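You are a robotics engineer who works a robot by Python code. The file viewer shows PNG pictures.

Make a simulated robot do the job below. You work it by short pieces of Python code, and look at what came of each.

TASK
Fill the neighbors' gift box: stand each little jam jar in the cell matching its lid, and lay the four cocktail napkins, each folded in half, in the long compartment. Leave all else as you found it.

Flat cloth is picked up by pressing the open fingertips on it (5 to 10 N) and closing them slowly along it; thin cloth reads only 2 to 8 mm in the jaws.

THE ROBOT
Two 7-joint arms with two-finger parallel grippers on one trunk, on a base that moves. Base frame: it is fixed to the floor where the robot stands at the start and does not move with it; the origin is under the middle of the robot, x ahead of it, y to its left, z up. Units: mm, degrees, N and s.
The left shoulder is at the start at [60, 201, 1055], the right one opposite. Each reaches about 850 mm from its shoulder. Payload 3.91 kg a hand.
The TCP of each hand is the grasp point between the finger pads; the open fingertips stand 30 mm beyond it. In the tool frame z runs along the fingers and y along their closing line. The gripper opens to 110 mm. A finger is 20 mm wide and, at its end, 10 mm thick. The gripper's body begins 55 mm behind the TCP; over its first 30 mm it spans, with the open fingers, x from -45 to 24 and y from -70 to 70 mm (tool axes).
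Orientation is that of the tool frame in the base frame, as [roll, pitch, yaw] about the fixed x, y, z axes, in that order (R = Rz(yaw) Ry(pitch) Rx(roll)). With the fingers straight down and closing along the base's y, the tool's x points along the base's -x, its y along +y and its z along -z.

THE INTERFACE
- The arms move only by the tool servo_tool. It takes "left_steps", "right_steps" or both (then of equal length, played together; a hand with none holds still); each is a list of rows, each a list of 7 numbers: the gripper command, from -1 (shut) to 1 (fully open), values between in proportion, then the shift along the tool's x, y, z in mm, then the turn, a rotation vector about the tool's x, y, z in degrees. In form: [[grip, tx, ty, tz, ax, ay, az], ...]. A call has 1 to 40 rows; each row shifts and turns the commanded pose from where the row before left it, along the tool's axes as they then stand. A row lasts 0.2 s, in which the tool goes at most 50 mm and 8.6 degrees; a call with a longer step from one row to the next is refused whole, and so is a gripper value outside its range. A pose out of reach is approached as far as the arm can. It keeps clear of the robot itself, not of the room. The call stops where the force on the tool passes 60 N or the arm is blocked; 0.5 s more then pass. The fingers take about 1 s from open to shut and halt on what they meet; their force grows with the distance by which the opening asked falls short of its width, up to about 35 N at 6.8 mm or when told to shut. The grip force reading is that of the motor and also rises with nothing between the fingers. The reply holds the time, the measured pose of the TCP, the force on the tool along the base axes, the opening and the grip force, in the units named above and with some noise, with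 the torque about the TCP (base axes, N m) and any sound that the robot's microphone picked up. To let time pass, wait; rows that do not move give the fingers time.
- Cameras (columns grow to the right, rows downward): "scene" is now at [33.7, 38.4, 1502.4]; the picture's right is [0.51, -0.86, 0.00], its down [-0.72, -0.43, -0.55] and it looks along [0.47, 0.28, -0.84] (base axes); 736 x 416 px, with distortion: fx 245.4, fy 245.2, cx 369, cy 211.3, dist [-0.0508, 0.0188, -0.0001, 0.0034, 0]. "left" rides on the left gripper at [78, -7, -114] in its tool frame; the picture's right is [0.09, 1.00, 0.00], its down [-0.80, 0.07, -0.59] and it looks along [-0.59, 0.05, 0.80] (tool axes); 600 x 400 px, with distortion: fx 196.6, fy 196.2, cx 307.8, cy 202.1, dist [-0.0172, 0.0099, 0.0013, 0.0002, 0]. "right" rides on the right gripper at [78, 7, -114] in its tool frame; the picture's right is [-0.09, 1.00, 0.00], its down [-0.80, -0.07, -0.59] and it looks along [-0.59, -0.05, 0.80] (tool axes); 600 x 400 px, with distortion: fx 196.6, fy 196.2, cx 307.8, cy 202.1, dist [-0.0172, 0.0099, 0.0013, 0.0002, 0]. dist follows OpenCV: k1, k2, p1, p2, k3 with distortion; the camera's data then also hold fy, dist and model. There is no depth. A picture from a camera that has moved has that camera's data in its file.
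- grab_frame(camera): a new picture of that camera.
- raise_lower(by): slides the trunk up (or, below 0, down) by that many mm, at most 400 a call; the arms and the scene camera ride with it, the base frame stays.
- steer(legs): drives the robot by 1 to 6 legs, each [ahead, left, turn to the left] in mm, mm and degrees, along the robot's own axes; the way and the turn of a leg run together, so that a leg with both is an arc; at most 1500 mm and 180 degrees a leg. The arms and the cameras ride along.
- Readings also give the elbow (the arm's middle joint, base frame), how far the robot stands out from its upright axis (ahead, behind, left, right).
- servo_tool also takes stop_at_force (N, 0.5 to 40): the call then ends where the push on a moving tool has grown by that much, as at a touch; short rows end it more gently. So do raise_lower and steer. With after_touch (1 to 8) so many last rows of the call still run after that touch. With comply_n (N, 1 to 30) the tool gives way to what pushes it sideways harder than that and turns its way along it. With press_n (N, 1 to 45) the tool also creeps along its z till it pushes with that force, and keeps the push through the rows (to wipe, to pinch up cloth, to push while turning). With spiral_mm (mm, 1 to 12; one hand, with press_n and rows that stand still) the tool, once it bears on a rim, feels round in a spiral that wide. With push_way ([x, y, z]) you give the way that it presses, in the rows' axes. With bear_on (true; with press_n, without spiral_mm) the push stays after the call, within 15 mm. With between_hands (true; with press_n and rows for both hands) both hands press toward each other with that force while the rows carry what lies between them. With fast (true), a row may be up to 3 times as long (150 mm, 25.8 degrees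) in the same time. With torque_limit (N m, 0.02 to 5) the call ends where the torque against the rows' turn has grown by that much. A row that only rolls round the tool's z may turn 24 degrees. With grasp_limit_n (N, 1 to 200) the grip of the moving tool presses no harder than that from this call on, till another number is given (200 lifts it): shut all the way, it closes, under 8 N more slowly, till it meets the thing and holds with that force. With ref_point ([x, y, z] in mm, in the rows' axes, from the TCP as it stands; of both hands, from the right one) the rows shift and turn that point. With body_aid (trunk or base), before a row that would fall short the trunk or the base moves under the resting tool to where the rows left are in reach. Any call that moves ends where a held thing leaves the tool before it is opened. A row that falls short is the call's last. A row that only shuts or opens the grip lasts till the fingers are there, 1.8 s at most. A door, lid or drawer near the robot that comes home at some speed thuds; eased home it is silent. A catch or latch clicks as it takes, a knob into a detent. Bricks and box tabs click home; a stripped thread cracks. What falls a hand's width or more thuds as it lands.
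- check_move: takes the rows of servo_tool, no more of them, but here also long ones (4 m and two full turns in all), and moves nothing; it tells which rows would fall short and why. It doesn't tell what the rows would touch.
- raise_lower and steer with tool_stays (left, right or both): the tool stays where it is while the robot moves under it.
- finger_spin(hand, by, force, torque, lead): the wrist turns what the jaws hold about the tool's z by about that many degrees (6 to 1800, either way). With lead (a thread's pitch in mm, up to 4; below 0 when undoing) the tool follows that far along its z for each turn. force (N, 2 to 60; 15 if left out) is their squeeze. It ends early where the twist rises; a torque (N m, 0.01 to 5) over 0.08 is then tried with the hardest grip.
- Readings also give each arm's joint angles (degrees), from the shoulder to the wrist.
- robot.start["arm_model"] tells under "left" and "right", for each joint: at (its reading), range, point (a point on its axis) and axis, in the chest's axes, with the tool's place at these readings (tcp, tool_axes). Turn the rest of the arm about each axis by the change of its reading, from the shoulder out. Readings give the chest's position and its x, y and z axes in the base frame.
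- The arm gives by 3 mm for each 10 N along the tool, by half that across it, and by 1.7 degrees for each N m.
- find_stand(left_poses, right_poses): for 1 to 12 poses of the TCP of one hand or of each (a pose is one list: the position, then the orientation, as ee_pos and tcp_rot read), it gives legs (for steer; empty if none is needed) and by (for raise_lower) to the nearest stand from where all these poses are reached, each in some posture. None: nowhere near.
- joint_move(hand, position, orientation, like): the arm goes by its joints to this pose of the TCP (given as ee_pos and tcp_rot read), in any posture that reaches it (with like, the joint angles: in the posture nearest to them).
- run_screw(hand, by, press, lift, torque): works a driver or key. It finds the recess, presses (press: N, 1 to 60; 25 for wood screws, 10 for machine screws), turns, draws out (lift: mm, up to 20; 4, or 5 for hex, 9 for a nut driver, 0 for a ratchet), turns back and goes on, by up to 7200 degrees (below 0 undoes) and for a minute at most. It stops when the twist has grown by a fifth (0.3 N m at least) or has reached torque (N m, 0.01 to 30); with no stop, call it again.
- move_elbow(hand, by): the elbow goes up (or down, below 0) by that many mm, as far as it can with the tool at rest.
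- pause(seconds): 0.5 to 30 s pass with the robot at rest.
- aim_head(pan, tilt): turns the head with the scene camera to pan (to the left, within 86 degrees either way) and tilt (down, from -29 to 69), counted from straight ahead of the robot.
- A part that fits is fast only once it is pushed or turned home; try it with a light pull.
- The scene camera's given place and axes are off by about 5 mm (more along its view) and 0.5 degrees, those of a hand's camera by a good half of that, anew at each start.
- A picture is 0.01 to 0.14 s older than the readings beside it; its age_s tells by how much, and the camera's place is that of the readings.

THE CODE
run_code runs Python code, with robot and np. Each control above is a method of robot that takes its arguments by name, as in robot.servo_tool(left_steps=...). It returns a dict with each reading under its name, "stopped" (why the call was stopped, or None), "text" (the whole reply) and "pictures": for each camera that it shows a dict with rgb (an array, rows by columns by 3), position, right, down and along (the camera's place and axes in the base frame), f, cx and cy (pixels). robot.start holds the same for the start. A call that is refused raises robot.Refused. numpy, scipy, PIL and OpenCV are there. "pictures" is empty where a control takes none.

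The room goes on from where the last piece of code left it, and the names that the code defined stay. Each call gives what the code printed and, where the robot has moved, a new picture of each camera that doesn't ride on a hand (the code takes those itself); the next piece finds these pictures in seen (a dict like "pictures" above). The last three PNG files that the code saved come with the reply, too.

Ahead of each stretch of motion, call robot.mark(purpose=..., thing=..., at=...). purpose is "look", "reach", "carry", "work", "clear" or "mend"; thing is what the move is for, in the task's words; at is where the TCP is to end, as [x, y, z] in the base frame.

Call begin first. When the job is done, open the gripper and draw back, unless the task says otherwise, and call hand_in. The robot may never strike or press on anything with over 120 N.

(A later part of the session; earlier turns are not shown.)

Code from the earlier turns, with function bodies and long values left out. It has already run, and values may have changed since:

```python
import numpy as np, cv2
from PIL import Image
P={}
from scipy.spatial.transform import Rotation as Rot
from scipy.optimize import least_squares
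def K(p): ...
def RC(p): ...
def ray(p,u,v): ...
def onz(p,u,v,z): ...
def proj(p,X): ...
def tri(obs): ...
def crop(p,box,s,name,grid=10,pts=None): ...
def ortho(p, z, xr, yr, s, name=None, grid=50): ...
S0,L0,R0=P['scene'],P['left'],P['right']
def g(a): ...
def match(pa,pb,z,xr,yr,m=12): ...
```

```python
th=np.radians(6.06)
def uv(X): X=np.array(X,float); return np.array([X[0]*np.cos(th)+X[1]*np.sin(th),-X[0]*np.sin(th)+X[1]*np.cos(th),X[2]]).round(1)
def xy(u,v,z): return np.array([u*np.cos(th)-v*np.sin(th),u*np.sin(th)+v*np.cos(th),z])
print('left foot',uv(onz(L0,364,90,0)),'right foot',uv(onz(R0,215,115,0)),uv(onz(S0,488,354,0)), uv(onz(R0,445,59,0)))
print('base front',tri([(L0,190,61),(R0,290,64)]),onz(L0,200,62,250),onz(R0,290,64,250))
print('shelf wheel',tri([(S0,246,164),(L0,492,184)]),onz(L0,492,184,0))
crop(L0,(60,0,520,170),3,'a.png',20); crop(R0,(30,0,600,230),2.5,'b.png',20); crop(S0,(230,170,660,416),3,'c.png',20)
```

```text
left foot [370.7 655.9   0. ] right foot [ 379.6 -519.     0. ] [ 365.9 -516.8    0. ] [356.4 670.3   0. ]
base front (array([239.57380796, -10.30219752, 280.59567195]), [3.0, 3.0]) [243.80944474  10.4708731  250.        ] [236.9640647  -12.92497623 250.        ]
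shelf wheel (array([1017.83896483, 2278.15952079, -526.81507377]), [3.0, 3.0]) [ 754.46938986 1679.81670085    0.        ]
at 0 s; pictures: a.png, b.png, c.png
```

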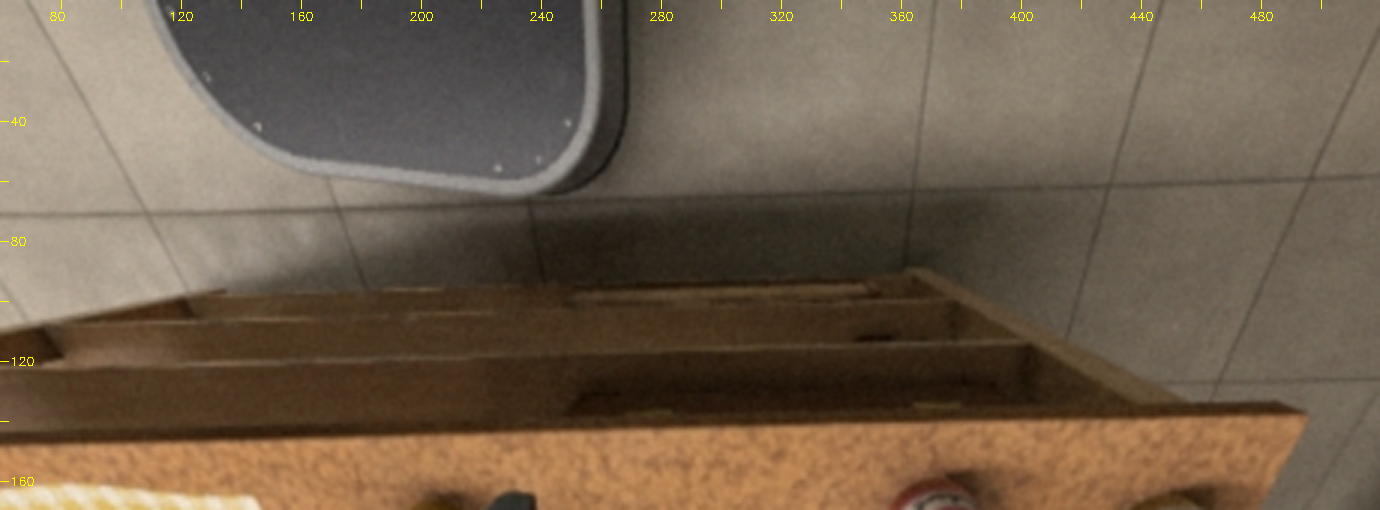

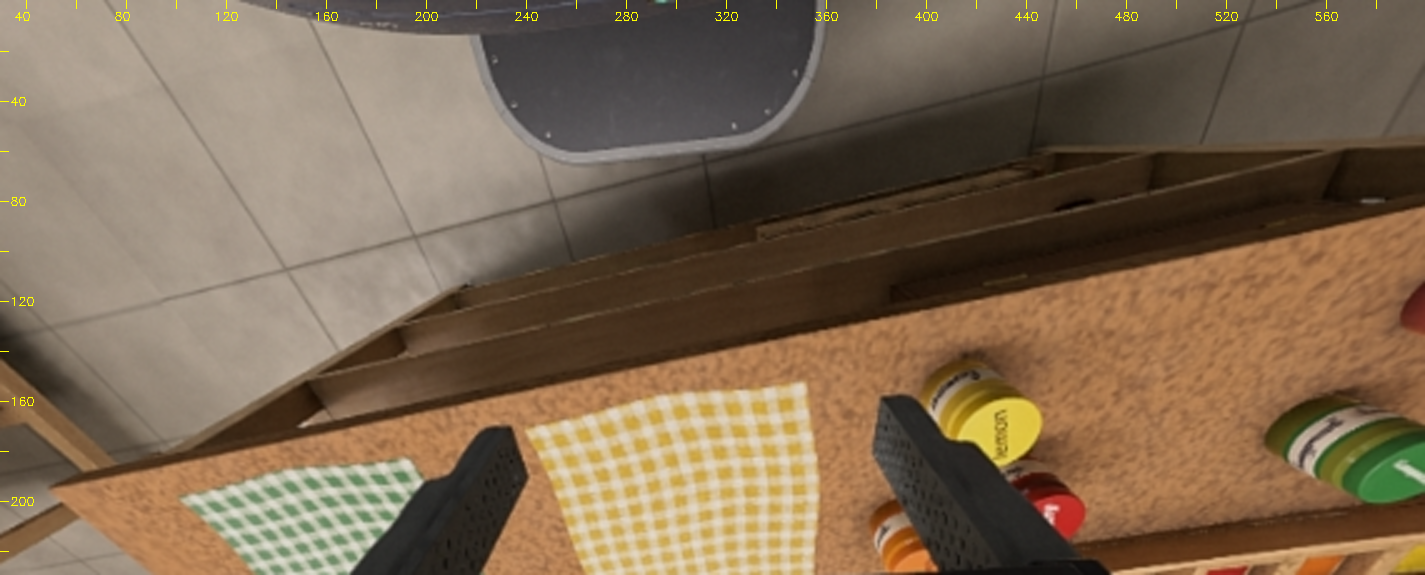

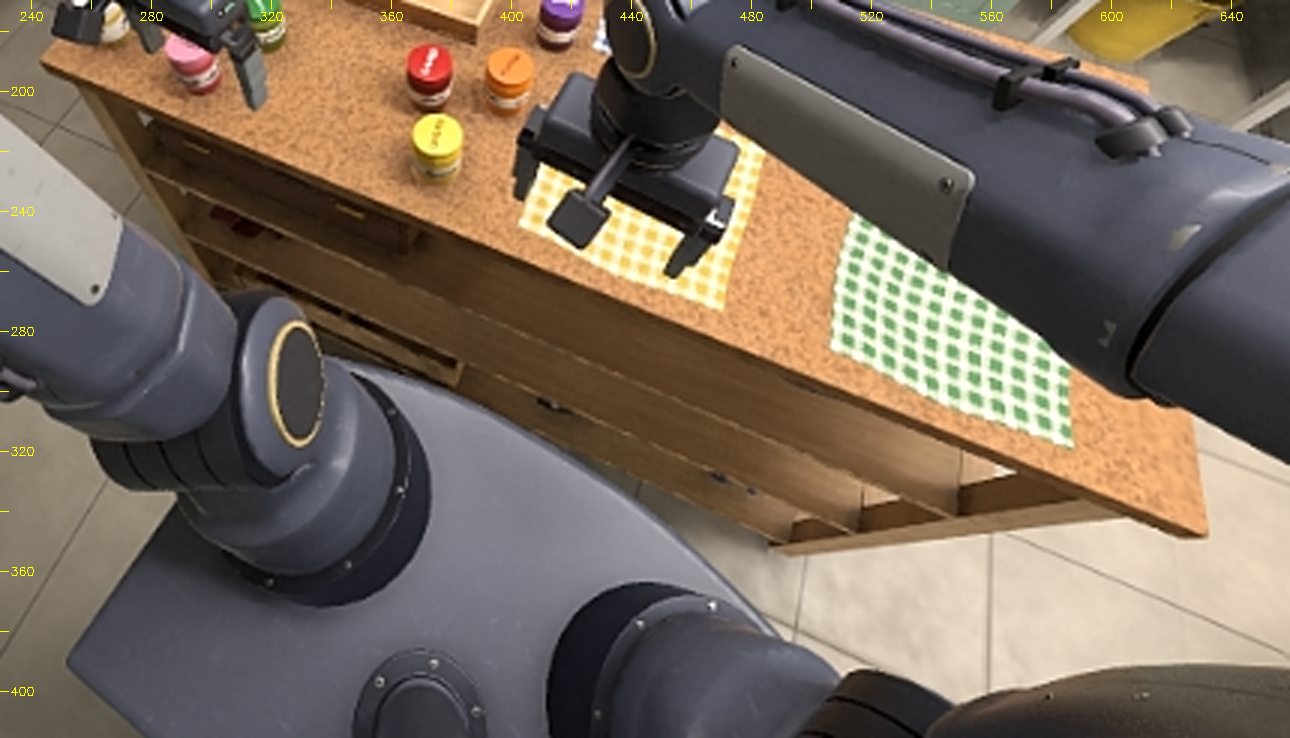

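```python
ST={'r':robot.start}
def upd(r):
    ST['r']=r; return r
def show(r=None,keys=('ee_pos','tcp_rot','contact_force','finger_gap','finger_force','joint angles','elbow'),hands=('left','right')):
    r=r or ST['r']
    for h in hands: print(h,{k:r[h+'_'+k] for k in keys if h+'_'+k in r})
    print('stopped:',r.get('stopped'),'| base',r.get('robot x, y, heading'),'chest',r.get('chest position'),'t',r.get('clock'))
def pose(h,r=None):
    r=r or ST['r']; return np.array(r[h+'_ee_pos'],float),Rot.from_euler('xyz',r[h+'_tcp_rot'],degrees=True)
SH=[]
def snap(c,name=None,s=2):
    r=robot.grab_frame(camera=c); p=dict(r['pictures'][c]); p['cam']=c
    if 'left_ee_pos' in r: upd(r)
    if c!='scene': p['tcp'],p['R']=pose(c)
    p['id']=len(SH); SH.append(p)
    if name:
        im=Image.fromarray(p['rgb']); im.resize((int(im.width*s),int(im.height*s)),Image.LANCZOS).save(name)
    return p
robot.mark(purpose='reach',thing='jam jars and gift box',at=[290,675,1009])
r=upd(robot.steer(legs=[[62,235,6.0]])); print(r['text'])
S1=snap('scene','a.png'); L1=snap('left','b.png'); R1=snap('right','c.png')
```

```text
clock: 2.4
left_ee_pos: [283.3, 674.8, 1009.1]
left_tcp_rot: [-179.7, -0.2, -173.8]
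left_contact_force: [0.1, -0.4, 0.2]
left_moment: [0.05, 0.01, 0.0]
left_finger_gap: 110.0
left_finger_force: 0.0
left_joint angles: [29.4, -5.2, -3.6, 116.9, -19.8, 58.9, -23.9]
left_elbow: [52.0, 542.0, 1377.0]
right_ee_pos: [348.6, 317.8, 1037.2]
right_tcp_rot: [-179.9, -0.1, -174.0]
right_contact_force: [0.0, 0.0, 0.0]
right_moment: [0.01, 0.0, 0.0]
right_finger_gap: 110.0
right_finger_force: 0.2
right_joint angles: [-64.3, 28.3, -17.5, 105.0, -5.8, 63.0, 51.0]
right_elbow: [196.0, 84.0, 1385.0]
trunk travel left (down, up): [-499.0, 91.0]
robot x, y, heading: [47.9, 239.6, 5.9]
stands out: [360.0, 290.0, 480.0, 290.0]
chest position: [51.1, 238.4, 1055.3]
chest axes: [[0.9946, 0.1038, -0.0009], [-0.1038, 0.9946, -0.0009], [0.0008, 0.001, 1.0]]
head pan, tilt: [30.6, 56.6]
at 2 s; pictures: scene, a.png, b.png, c.png
```

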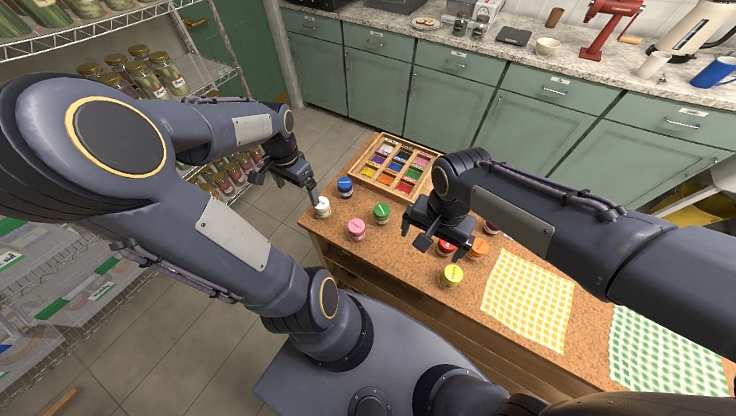

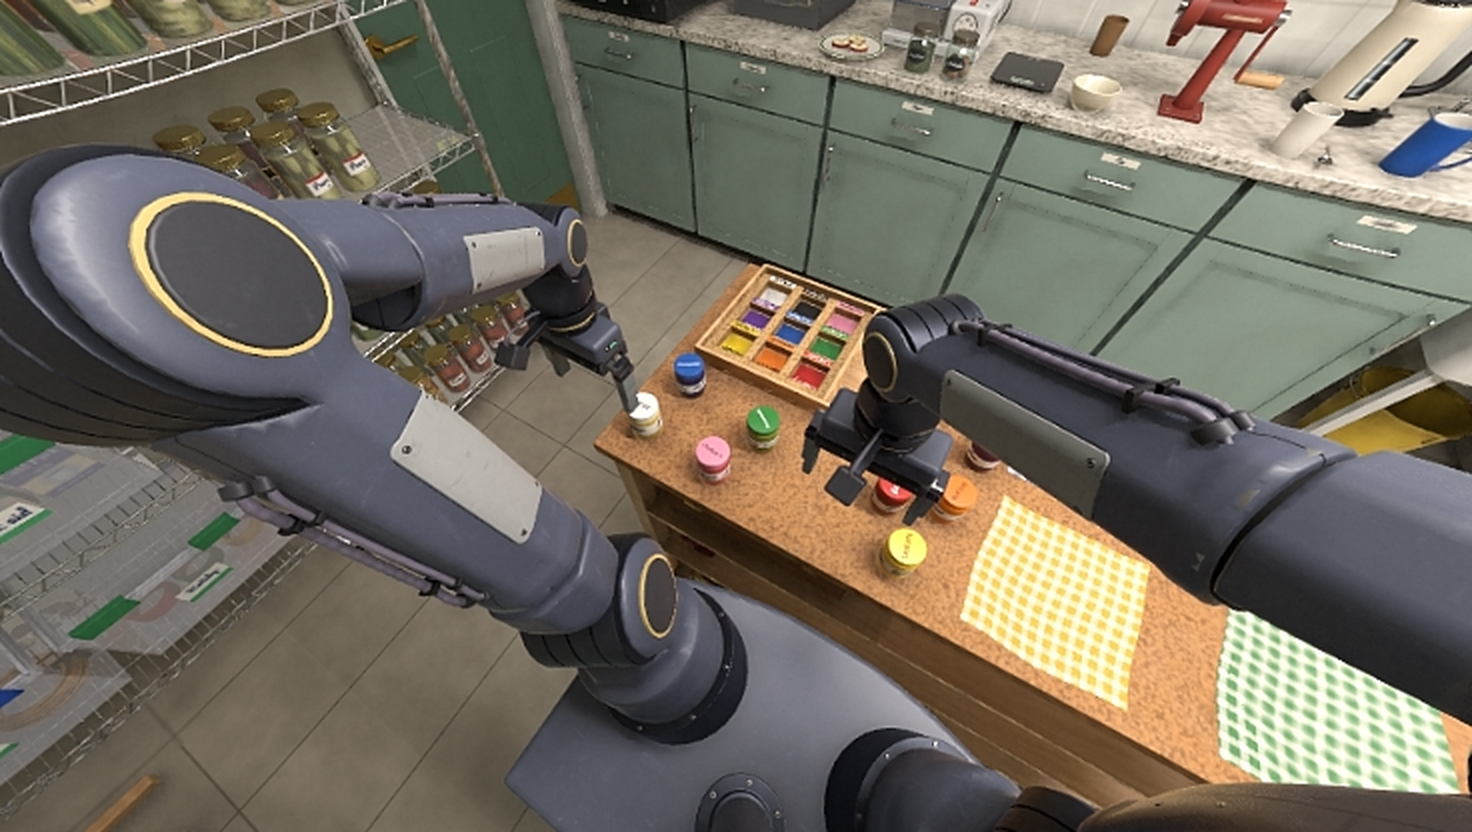

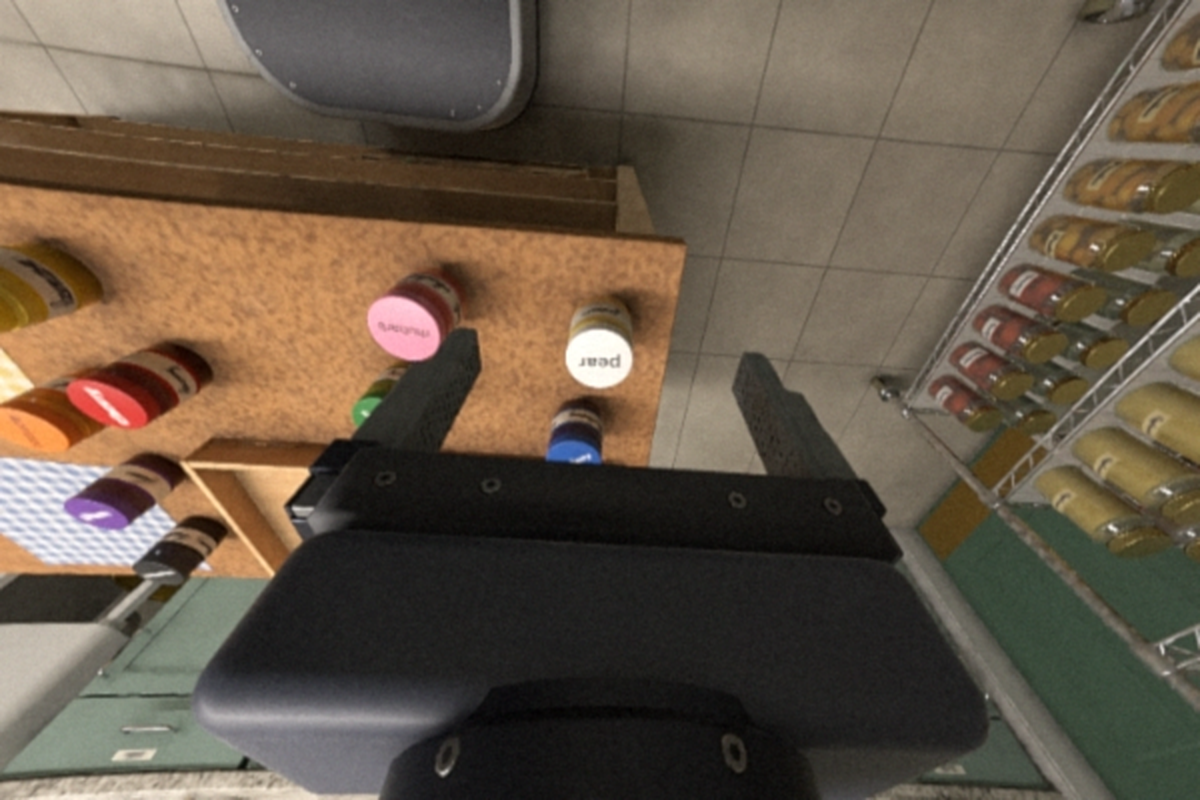

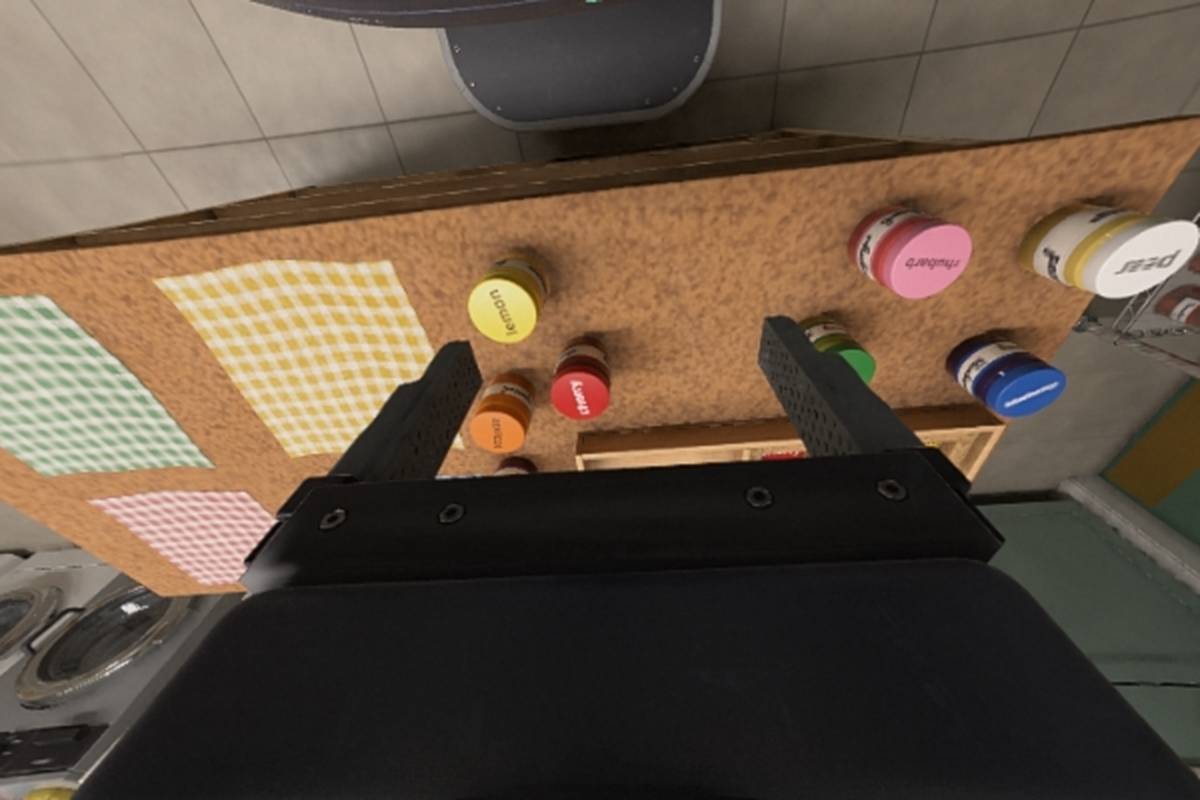

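```python
for p,c in ((S0,'scene'),(L0,'left'),(R0,'right')):
    p['cam']=c; p['id']=len(SH); SH.append(p); p['stand']=0
    if c!='scene': p['tcp'],p['R']=pose(c,robot.start)
for p in (S1,L1,R1): p['stand']=1
CAL={'scene':np.zeros(6),'left':np.zeros(6),'right':np.zeros(6)}
def cal(p,c=None):
    c=CAL[p['cam']] if c is None else c
    q=dict(p); M=RC(p); U,_,Vt=np.linalg.svd(M); M=U@Vt
    q['position']=np.array(p['position'],float)+M.T@c[:3]
    M2=Rot.from_rotvec(np.radians(c[3:])).as_matrix()@M
    q['right'],q['down'],q['along']=M2; return q
def tmask(p):
    h=cv2.cvtColor(cv2.GaussianBlur(p['rgb'],(0,0),1.0),cv2.COLOR_RGB2HSV)
    return ((h[...,0]>=7)&(h[...,0]<=17)&(h[...,1]>85)&(h[...,1]<185)&(h[...,2]>95)).astype('u1')*255
ZT=805.
def ontable(x,y):
    u,v,_=uv([x,y,0]); 
    if not(370<u<890 and -530<v<665): return False
    if u>570 and v>190: return False
    return True
def table_obs(pics,half=18,m=13,step=30,thr=0.55):
    xr=(250,920); yr=(-520,760); O=[];MK=[]
    for p in pics:
        q=cal(p); a=ortho(q,ZT,xr,yr,1); O.append(g(a)); q2=dict(q); q2['rgb']=tmask(p); MK.append(ortho(q2,ZT,xr,yr,1)>128)
    tracks=[]
    for r0 in range(half+m,O[0].shape[0]-half-m,step):
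        for c0 in range(half+m,O[0].shape[1]-half-m,step):
            x=xr[1]-r0;y=yr[1]-c0
            if not ontable(x,y): continue
            ok=[i for i in range(len(pics)) if MK[i][r0-half-3:r0+half+4,c0-half-3:c0+half+4].mean()>0.985]
            if len(ok)<2: continue
            ok.sort(key=lambda i:np.linalg.norm(pics[i]['position']-np.array([x,y,ZT]))**1.5/pics[i]['f'])
            ref=ok[0]; T=O[ref][r0-half:r0+half+1,c0-half:c0+half+1]
            tr=[(ref,proj(cal(pics[ref]),[x,y,ZT])[0])]
            for i in ok[1:]:
                W=O[i][r0-half-m:r0+half+m+1,c0-half-m:c0+half+m+1]
                s=cv2.matchTemplate(W,T,cv2.TM_CCOEFF_NORMED); a,b=np.unravel_index(s.argmax(),s.shape)
                if s.max()<thr or a in(0,2*m) or b in (0,2*m): continue
                da=.5*(s[a-1,b]-s[a+1,b])/(s[a-1,b]-2*s[a,b]+s[a+1,b]); db=.5*(s[a,b-1]-s[a,b+1])/(s[a,b-1]-2*s[a,b]+s[a,b+1])
                tr.append((i,proj(cal(pics[i]),[x-(a+da-m),y-(b+db-m),ZT])[0]))
            if len(tr)>1: tracks.append(tr)
    return tracks
def norm_px(p,uvs):
    n=cv2.undistortPointsIter(np.array(uvs,float).reshape(-1,1,2),K(p),np.array(p['dist'],float),None,None,(3,100,1e-9))[:,0]
    return np.c_[n,np.ones(len(n))]
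def BA(pics,tracks,zprior=None):
    global ZT
    idx=[];tid=[];N=[]
    for t,tr in enumerate(tracks):
        for i,px in tr: idx.append(i);tid.append(t);N.append(norm_px(pics[i],px)[0])
    idx=np.array(idx);tid=np.array(tid);N=np.array(N); cams=['scene','left','right']; n=len(pics)
    def res(x):
        C={c:x[6*k:6*k+6] for k,c in enumerate(cams)}; z=x[18]; E=x[19:].reshape(n,6)
        X=np.zeros((len(idx),2));Wt=np.zeros(len(idx))
        for i,p in enumerate(pics):
            s=idx==i
            if not s.any(): continue
            q=cal(p,C[p['cam']]+E[i]); d=N[s]@RC(q); t=(z-q['position'][2])/d[:,2]
            X[s]=(q['position']+d*t[:,None])[:,:2]; Wt[s]=p['f']/(t*0.35)*np.abs(d[:,2])/np.linalg.norm(d,axis=1)
        w2=Wt**2; M=np.stack([np.bincount(tid,X[:,k]*w2)/np.bincount(tid,w2) for k in (0,1)],1)
        r=((X-M[tid])*Wt[:,None]).ravel()
        r=np.sign(r)*np.sqrt(2*np.log1p(r*r/2))
        pr=[C['scene']/[4,4,6,.4,.4,.4],C['left']/[2,2,3,.3,.3,.3],C['right']/[2,2,3,.3,.3,.3],(E/[.5,.5,.5,.06,.06,.06]).ravel()]
        if zprior: pr.append([(z-zprior[0])/zprior[1]])
        return np.concatenate([r]+pr)
    x0=np.r_[CAL['scene'],CAL['left'],CAL['right'],ZT,np.zeros(6*n)]
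    s=least_squares(res,x0); sd=np.sqrt(np.diag(np.linalg.inv(s.jac.T@s.jac)))
    for k,c in enumerate(cams): CAL[c]=s.x[6*k:6*k+6]; print(c,CAL[c].round(2),'sd',sd[6*k:6*k+6].round(2))
    ZT=s.x[18]; print('ZT',ZT.round(2),sd[18].round(2),'n',np.bincount(idx,minlength=n),'rms',np.sqrt(np.mean(s.fun[:2*len(idx)]**2)).round(2))
    print(s.x[19:].reshape(n,6).round(2))
pics=[S0,L0,R0,S1,L1,R1]
for it in range(2): BA(pics,table_obs(pics))
```

```text
scene [-0.86 -2.38 -2.08  0.05  0.09  0.4 ] sd [2.09 2.48 2.19 0.18 0.14 0.12]
left [ 0.29 -0.63 -7.62 -0.03 -0.18 -0.15] sd [1.43 1.5  2.07 0.14 0.11 0.1 ]
right [-0.69  0.06  8.15  0.02  0.15  0.04] sd [1.44 1.5  2.06 0.15 0.09 0.1 ]
ZT 800.9 2.11 n [47 39 38 49 38 53] rms 0.12
[[-0.04  0.01 -0.06  0.01  0.01  0.  ]
 [ 0.09 -0.11 -0.17 -0.01 -0.01 -0.01]
 [ 0.01 -0.05  0.04 -0.01  0.    0.01]
 [ 0.03 -0.05  0.05 -0.   -0.    0.01]
 [-0.07  0.07 -0.04  0.01  0.    0.  ]
 [-0.05  0.05  0.19  0.01  0.   -0.  ]]
scene [-0.63 -2.51 -2.09  0.05  0.11  0.4 ] sd [2.09 2.45 2.18 0.17 0.14 0.12]
left [ 0.23 -0.79 -7.72  0.   -0.19 -0.15] sd [1.42 1.47 2.06 0.14 0.1  0.1 ]
right [-0.61  0.16  8.2   0.02  0.15  0.05] sd [1.43 1.47 2.05 0.14 0.09 0.1 ]
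ZT 800.94 2.11 n [53 47 42 52 39 59] rms 0.11
[[-0.03  0.   -0.04  0.01  0.01  0.  ]
 [ 0.09 -0.13 -0.19 -0.   -0.01 -0.01]
 [ 0.01 -0.04 -0.   -0.   -0.    0.01]
 [ 0.02 -0.04  0.03 -0.01 -0.    0.01]
 [-0.08  0.08 -0.03  0.    0.    0.  ]
 [-0.05  0.05  0.23  0.    0.01 -0.  ]]
at 2 s; pictures: none, as the robot has not moved
```

```python
from scipy.ndimage import map_coordinates
def lab(p):
    if 'lab' not in p: p['lab']=cv2.cvtColor(p['rgb'].astype('f4')/255,cv2.COLOR_RGB2LAB)
    return p['lab']
def samp(p,px):
    L=lab(p); return np.stack([map_coordinates(L[...,k],[px[:,1],px[:,0]],order=1,mode='nearest') for k in range(3)],1)
def lid_edges(p,c,r,w=5,n=72):
    q=cal(p); E=[]
    ring=np.array([[c[0]+(r-5)*np.cos(a),c[1]+(r-5)*np.sin(a),c[2]] for a in np.linspace(0,2*np.pi,40)])
    col=np.median(samp(p,proj(q,ring)),0)
    for a in np.linspace(0,2*np.pi,n,endpoint=False):
        rs=np.arange(r-w,r+w+.01,.25); pts=np.c_[c[0]+rs*np.cos(a),c[1]+rs*np.sin(a),np.full(len(rs),c[2])]
        px=proj(q,pts)
        if px.min()<1 or px[:,0].max()>p['rgb'].shape[1]-2 or px[:,1].max()>p['rgb'].shape[0]-2: continue
        s=samp(p,px); d=np.linalg.norm(s-col,axis=1)
        if d[0]>12 or d[-1]<8: continue
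        gr=np.linalg.norm(s[4:]-s[:-4],axis=1); k=int(gr.argmax())
        if k==0 or k==len(gr)-1: continue
        lo=max(0,k-8);hi=min(len(gr),k+9); ww=np.clip(gr[lo:hi]-.6*gr[k],0,None); kk=(ww*np.arange(lo,hi)).sum()/ww.sum()+2
        rr=rs[0]+kk*.25; E.append(proj(q,[c[0]+rr*np.cos(a),c[1]+rr*np.sin(a),c[2]])[0])
    return np.array(E)
def fit_lid(ps,c,r=24.,fixz=False,fixr=False,ws=(6,4,3)):
    c=np.array(c,float)
    for w in ws:
        D=[]
        for p in ps:
            E=lid_edges(p,c,r,w)
            if len(E)>5: q=cal(p); D.append((q['position'],norm_px(p,E)@RC(q)))
        if not D: return None
        c0=c.copy(); r0=r
        def res(x):
            o=[]
            for pos,d in D:
                X=pos+d*((x[2]-pos[2])/d[:,2])[:,None]; o.append(np.hypot(X[:,0]-x[0],X[:,1]-x[1])-x[3])
            o.append([(x[2]-c0[2])*(1 if fixz else .01),(x[3]-r0)*(1 if fixr else .01)]); return np.concatenate(o)
        def res2(x):
            y=np.array(x)
            if fixz: y[2]=c0[2]
            if fixr: y[3]=r0
            o=res(y); o[-2]+=(x[2]-y[2]); o[-1]+=(x[3]-y[3]); return o
        s=least_squares(res2,np.r_[c,r],loss='cauchy',f_scale=.5); c=s.x[:3]; r=s.x[3]
    return c,r,[len(d) for _,d in D],float(np.median(np.abs(s.fun)))
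J={}
init={'white':(L1,300,179,[L0,L1,R1]),'pink':(R1,466,130,[L1,R1,S1]),'blue':(R1,515,196,[R1,S1,L0]),'green':(S1,381,210,[S1,L0,R0]),'yellow':(R1,252,155,[R1,R0,S1,S0]),
 'red':(R1,289.5,197,[R1,L1,S0]),'orange':(R1,249,216,[R1,S0,L1]),'purple':(L1,48,257,[L1,S0]),'black':(S0,428,149,[L1,S0])}
for k,(p,u,v,ps) in init.items():
    c=onz(cal(p),u,v,873); f=fit_lid(ps,c); J[k]=f[0]; print(k,c.round(1),f[0].round(1),round(f[1],1),f[2],round(f[3],2))
ortho(cal(S0),ZT+6,(500,900),(250,790),2.6,'a.png');ortho(cal(S1),ZT+6,(500,900),(250,790),2.6,'b.png');ortho(cal(R0),ZT+6,(500,900),(250,790),2.6,'c.png');
```

```text
white [346.2 676.4 873. ] [350.1 675.4 868.3] 25.4 [71, 72, 58] 0.25
pink [349.6 530.2 873. ] [352.9 532.8 868.2] 25.3 [72, 72, 72] 0.2
blue [455.5 665.2 873. ] [459.  668.8 869.8] 25.5 [66, 55] 0.32
green [439.4 501.9 873. ] [445.1 504.3 868.5] 25.4 [63, 42, 39] 0.25
yellow [391.3 234.9 873. ] [394.6 231.4 868.3] 25.2 [51, 52, 53, 68] 0.22
red [465.5 287.  873. ] [471.4 286.1 868. ] 25.4 [63, 60, 51] 0.3
orange [509.1 211.6 873. ] [513.8 208.1 868. ] 25.2 [72, 66, 46] 0.28
purple [623.4 206.7 873. ] [631.4 197.5 867.7] 25.6 [55, 56] 0.45
black [742.7 207.6 873. ] [741.7 205.8 868.5] 24.9 [42, 59] 0.61
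at 2 s; pictures: a.png, b.png, c.png
```

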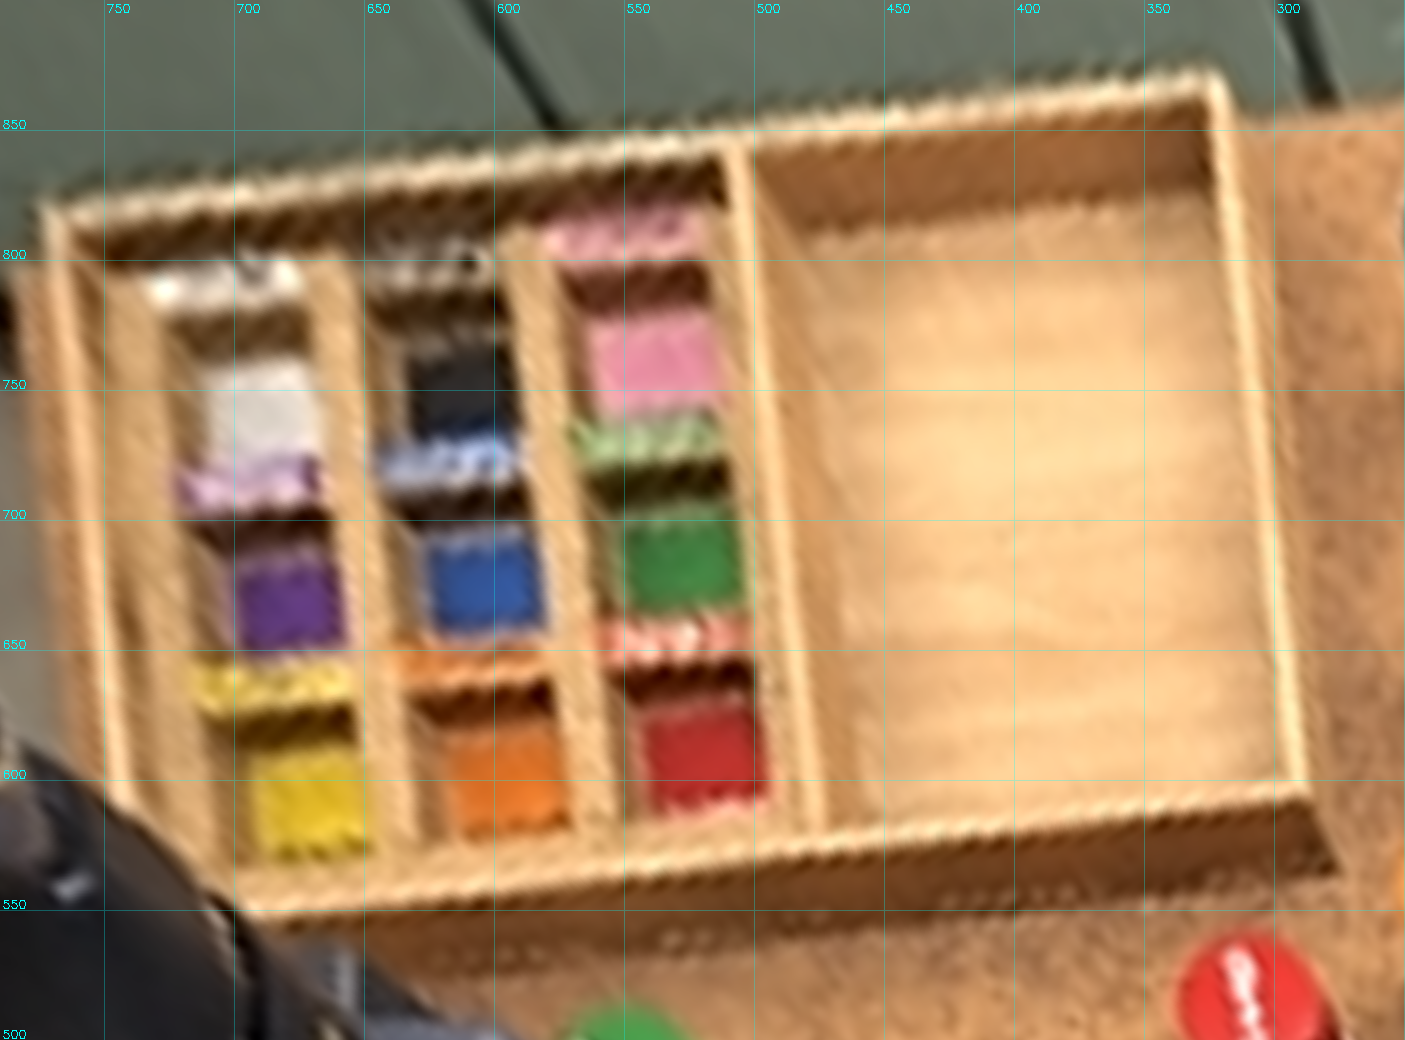

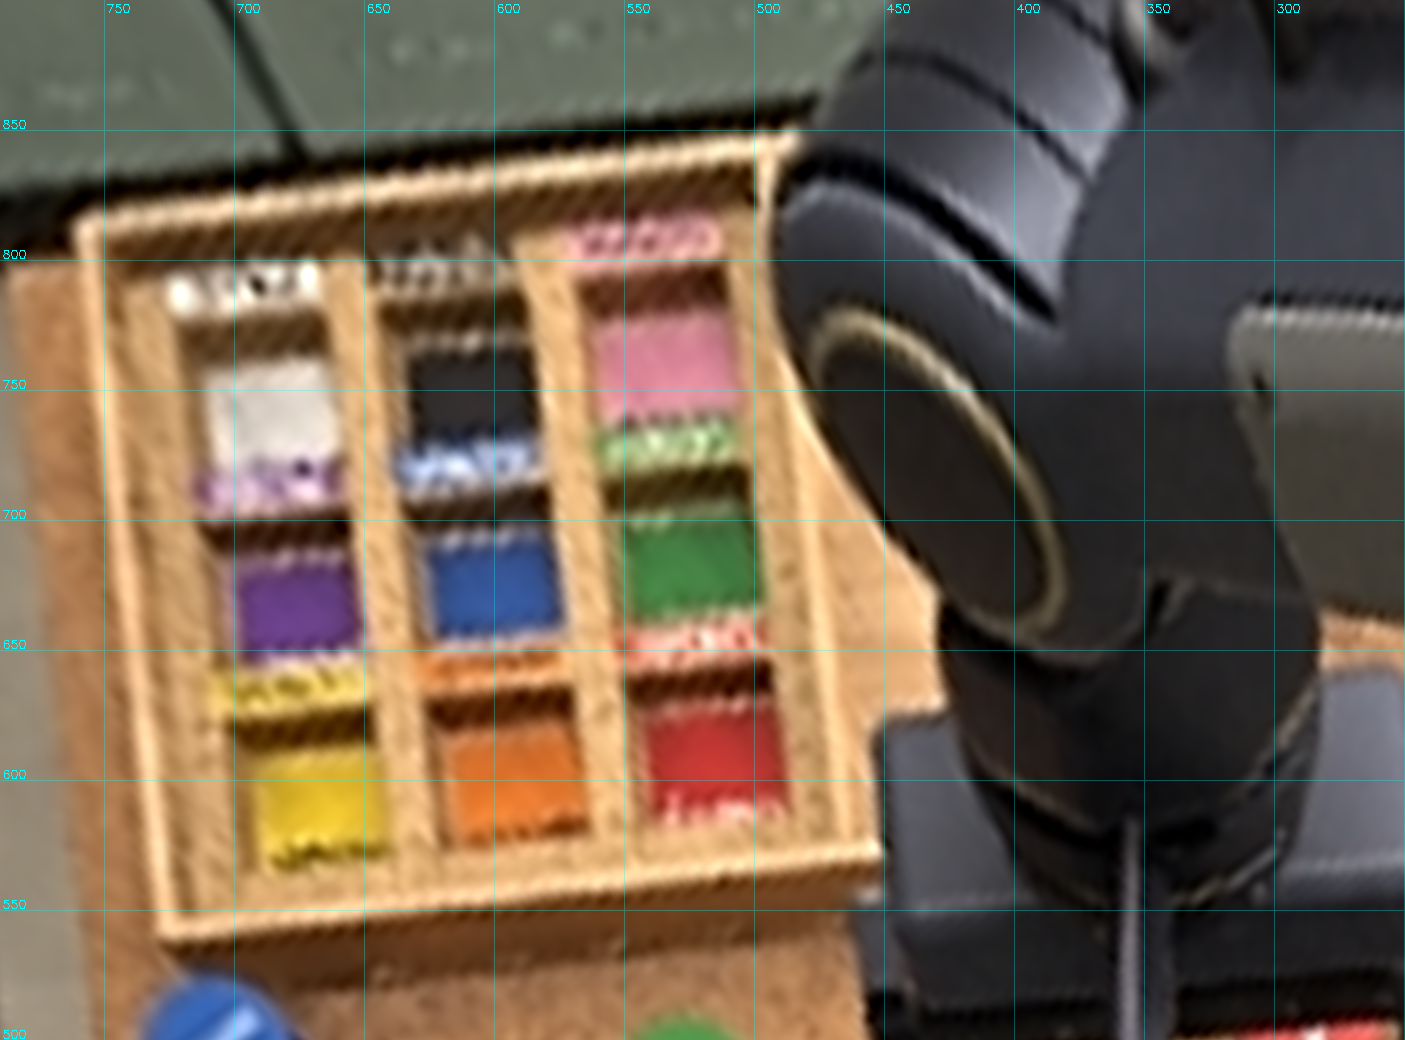

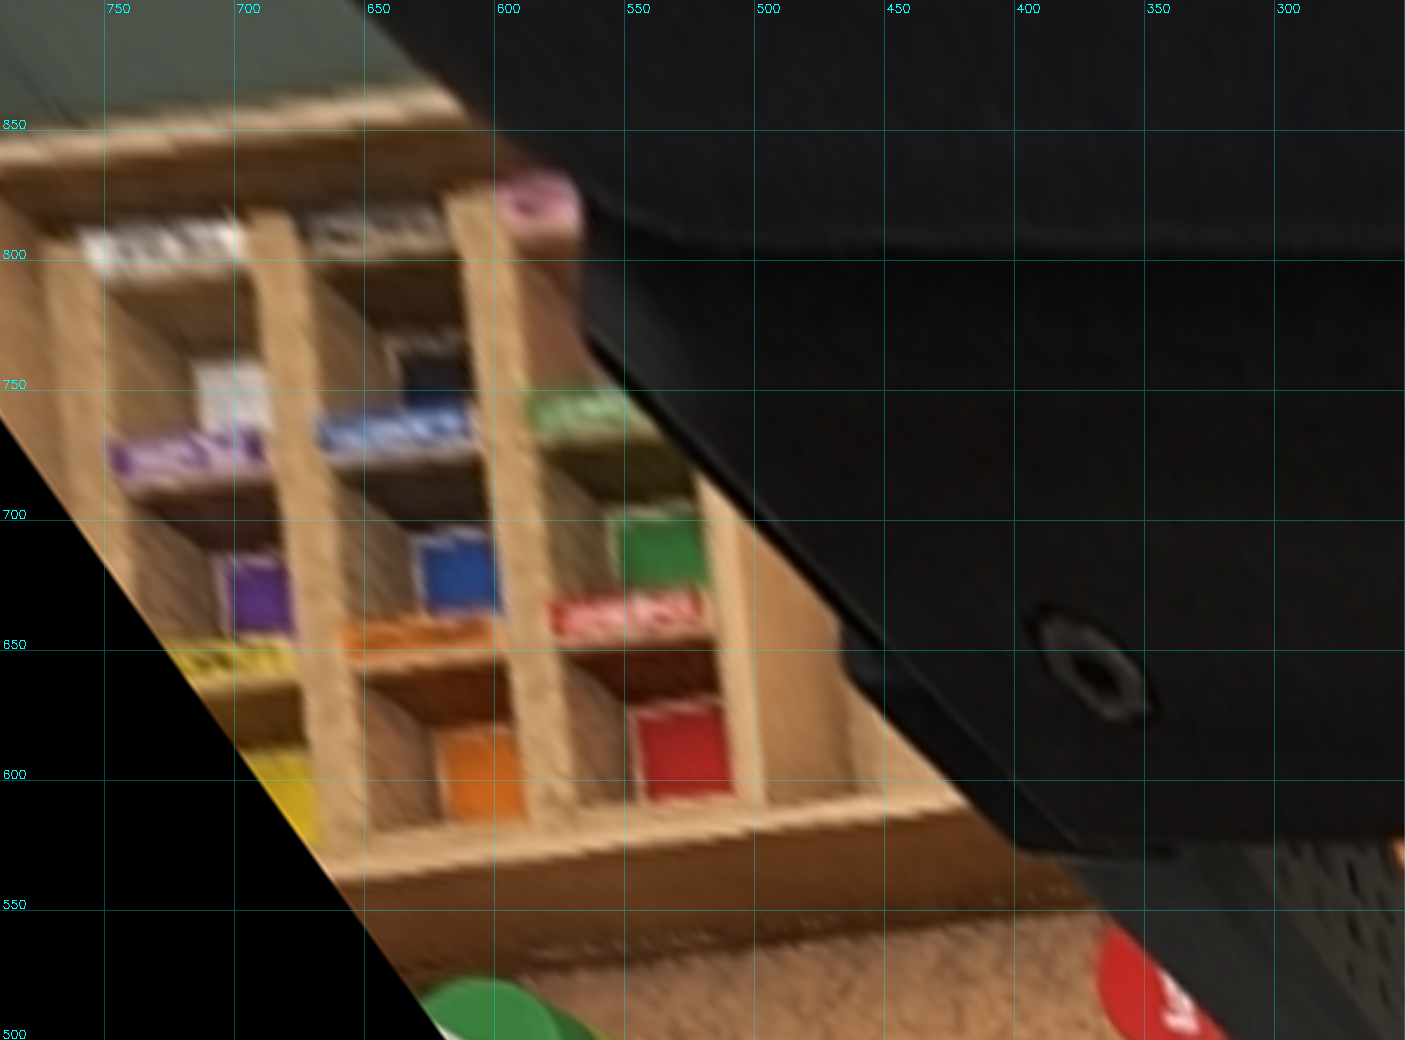

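```python
from scipy.spatial.transform import Slerp
RD=Rot.from_matrix(np.diag([-1.,1,-1]))
def ori(yaw,tilt=0,side=0): return Rot.from_euler('z',yaw,degrees=True)*Rot.from_euler('x',side,degrees=True)*Rot.from_euler('y',-tilt,degrees=True)*RD
def gcmd(gap): return float(np.clip(gap/55-1,-1,1))
GRIP={'left':1.,'right':1.}
def dense(start,wps):
    # wps: dicts p,R,gap,v(mm/row),r(corner radius)
    Pp=[start[0]]+[np.array(w['p'],float) for w in wps]; Rs=[start[1]]; G=[start[2]]
    for w in wps:
        Rs.append(w['R'] if w.get('R') is not None else Rs[-1]); G.append(gcmd(w['gap']) if w.get('gap') is not None else G[-1])
    n=len(wps); s=np.linspace(0,n,n*200+1); Pp=np.array(Pp)
    X=np.stack([np.interp(s,range(n+1),Pp[:,k]) for k in range(3)],1)
    for i in range(1,n):
        r=wps[i-1].get('r',0)
        if r>0:
            a=min(.5,r/max(1e-6,np.linalg.norm(Pp[i]-Pp[i-1]))); b=min(.5,r/max(1e-6,np.linalg.norm(Pp[i+1]-Pp[i])))
            A=Pp[i]+(Pp[i-1]-Pp[i])*a; B=Pp[i]+(Pp[i+1]-Pp[i])*b
            m=(s>=i-a)&(s<=i+b); t=np.where(s[m]<i,(s[m]-(i-a))/a*.5,.5+(s[m]-i)/b*.5)[:,None]
            X[m]=(1-t)**2*A+2*t*(1-t)*Pp[i]+t*t*B
    RR=Slerp(range(n+1),Rot.concatenate(Rs))(s); GG=np.interp(s,range(n+1),G)
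    V=np.array([wps[min(int(x),n-1)].get('v',44) for x in s[:-1]])
    ds=np.maximum(np.linalg.norm(np.diff(X,axis=0),axis=1),np.degrees((RR[:-1].inv()*RR[1:]).magnitude())*44/7.5)+1e-6
    acc=22.; v=np.r_[V,V[-1]].astype(float); v[0]=v[-1]=3
    for i in range(len(ds)): v[i+1]=min(v[i+1],np.sqrt(v[i]**2+2*acc*ds[i]))
    for i in range(len(ds)-1,-1,-1): v[i]=min(v[i],np.sqrt(v[i+1]**2+2*acc*ds[i]))
    T=np.r_[0,np.cumsum(ds/(.5*(v[1:]+v[:-1])))]
    return T,X,RR,GG
def sample(d,n):
    T,X,RR,GG=d; t=np.linspace(0,T[-1],n+1)
    return np.stack([np.interp(t,T,X[:,k]) for k in range(3)],1),Slerp(T,RR)(np.clip(t,0,T[-1])),np.interp(t,T,GG)
def torows(X,RR,GG):
    return [[float(np.clip(GG[i+1],-1,1))]+list(map(float,RR[i].inv().apply(X[i+1]-X[i])))+list(map(float,(RR[i].inv()*RR[i+1]).as_rotvec(degrees=True))) for i in range(len(X)-1)]
def plan(**hw):
    D={h:dense((*pose(h),GRIP[h]),w) for h,w in hw.items()}
    n=max(1,int(np.ceil(max(d[0][-1] for d in D.values()))))
    return {h+'_steps':torows(*sample(d,n)) for h,d in D.items()}
def run(st,**kw):
    n=len(next(iter(st.values())))
    for i in range(0,n,40):
        r=upd(robot.servo_tool(**{k:v[i:i+40] for k,v in st.items()},**kw))
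        for k,v in st.items(): GRIP[k[:-6]]=v[i:i+40][-1][0]
        if r['stopped']: print('STOPPED',r['stopped']); break
    ex=[l for l in r['text'].split('\n') if l.split(':')[0] not in r]
    if ex: print('note:',ex)
    return r
def W(p,R=None,gap=None,v=44,r=0): return dict(p=np.array(p,float),R=R,gap=gap,v=v,r=r)
def chk(st): print(robot.check_move(**{k:v[:40] for k,v in st.items()})['text'])
def tcp_for(c,R,dz=-8,along=14): return np.array([c[0],c[1],c[2]+dz])-R.apply([0,0,along])
def longrow(h,poses,g=0):
    p,R=pose(h); rows=[]
    for q,Q in poses:
        rows.append([g]+list(map(float,R.inv().apply(q-p)))+list(map(float,(R.inv()*Q).as_rotvec(degrees=True)))); p,R=q,Q
    return rows
for t in (18,22,26):
    R=ori(18,t); c=np.array([728,678,874.])
    rows=longrow('left',[(tcp_for(J['white'],R),R),(tcp_for(J['white'],R)+[0,0,95],R),(tcp_for(c,R)+[0,0,90],R),(tcp_for(c,R),R)])
    print(t,robot.check_move(left_steps=rows)['text'])
```

```text
18 every row is in reach
22 every row is in reach
26 every row is in reach
at 2 s; pictures: scene
```

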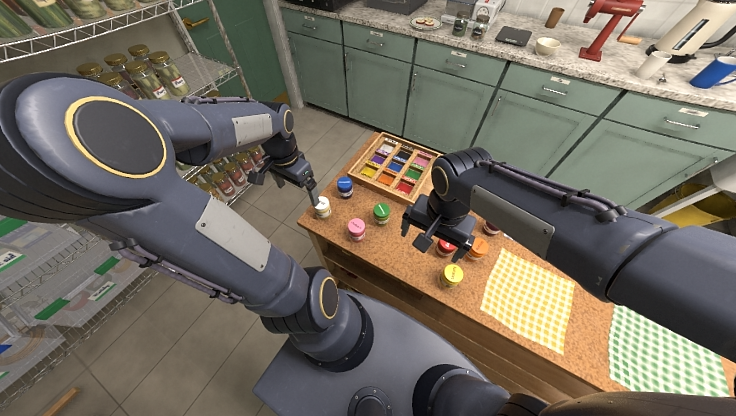

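```python
Rj=ori(18,22); g0=tcp_for(J['white'],Rj)
robot.mark(purpose='reach',thing='white-lidded pear jam jar',at=list(g0))
st=plan(left=[W(g0+[-10,0,60],Rj,76)],right=[W([390,-20,1037],ori(6,0))])
chk(st); run(st); show()
L2=snap('left','a.png'); R2=snap('right','b.png'); S2=snap('scene','c.png')
print(fit_lid([L2],J['white'],25.3,fixz=True),fit_lid([L2,L1,L0,R1],J['white'],25.3),J['white'])
```

```text
every row is in reach
left {'ee_pos': [333.7, 672.3, 934.2], 'tcp_rot': [179.8, 21.8, -162.1], 'contact_force': [-0.1, -0.3, -0.1], 'finger_gap': 75.5, 'finger_force': 0.0, 'joint angles': [31.3, 2.1, -6.9, 130.0, -16.5, 16.6, -15.5], 'elbow': [87.0, 566.0, 1371.0]}
right {'ee_pos': [389.0, -20.9, 1037.6], 'tcp_rot': [-179.9, -0.1, -174.0], 'contact_force': [-0.2, 0.0, 0.1], 'finger_gap': 110.0, 'finger_force': 0.0, 'joint angles': [-37.3, -7.5, -38.4, 120.2, -26.9, 67.8, 9.9], 'elbow': [111.0, -100.0, 1361.0]}
stopped: None | base [47.9, 239.5, 5.9] chest [51.0, 237.4, 1055.2] t 5.5
(array([349.84892126, 676.92379732, 868.29229006]), np.float64(25.461645972735177), [63], 0.11514632110387168) (array([350.10028608, 675.63415903, 868.16102789]), np.float64(25.453944531526894), [66, 72, 71, 59], 0.2802870869516383) [350.0552189  675.38933815 868.29229006]
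at 5 s; pictures: scene, a.png, b.png, c.png
```

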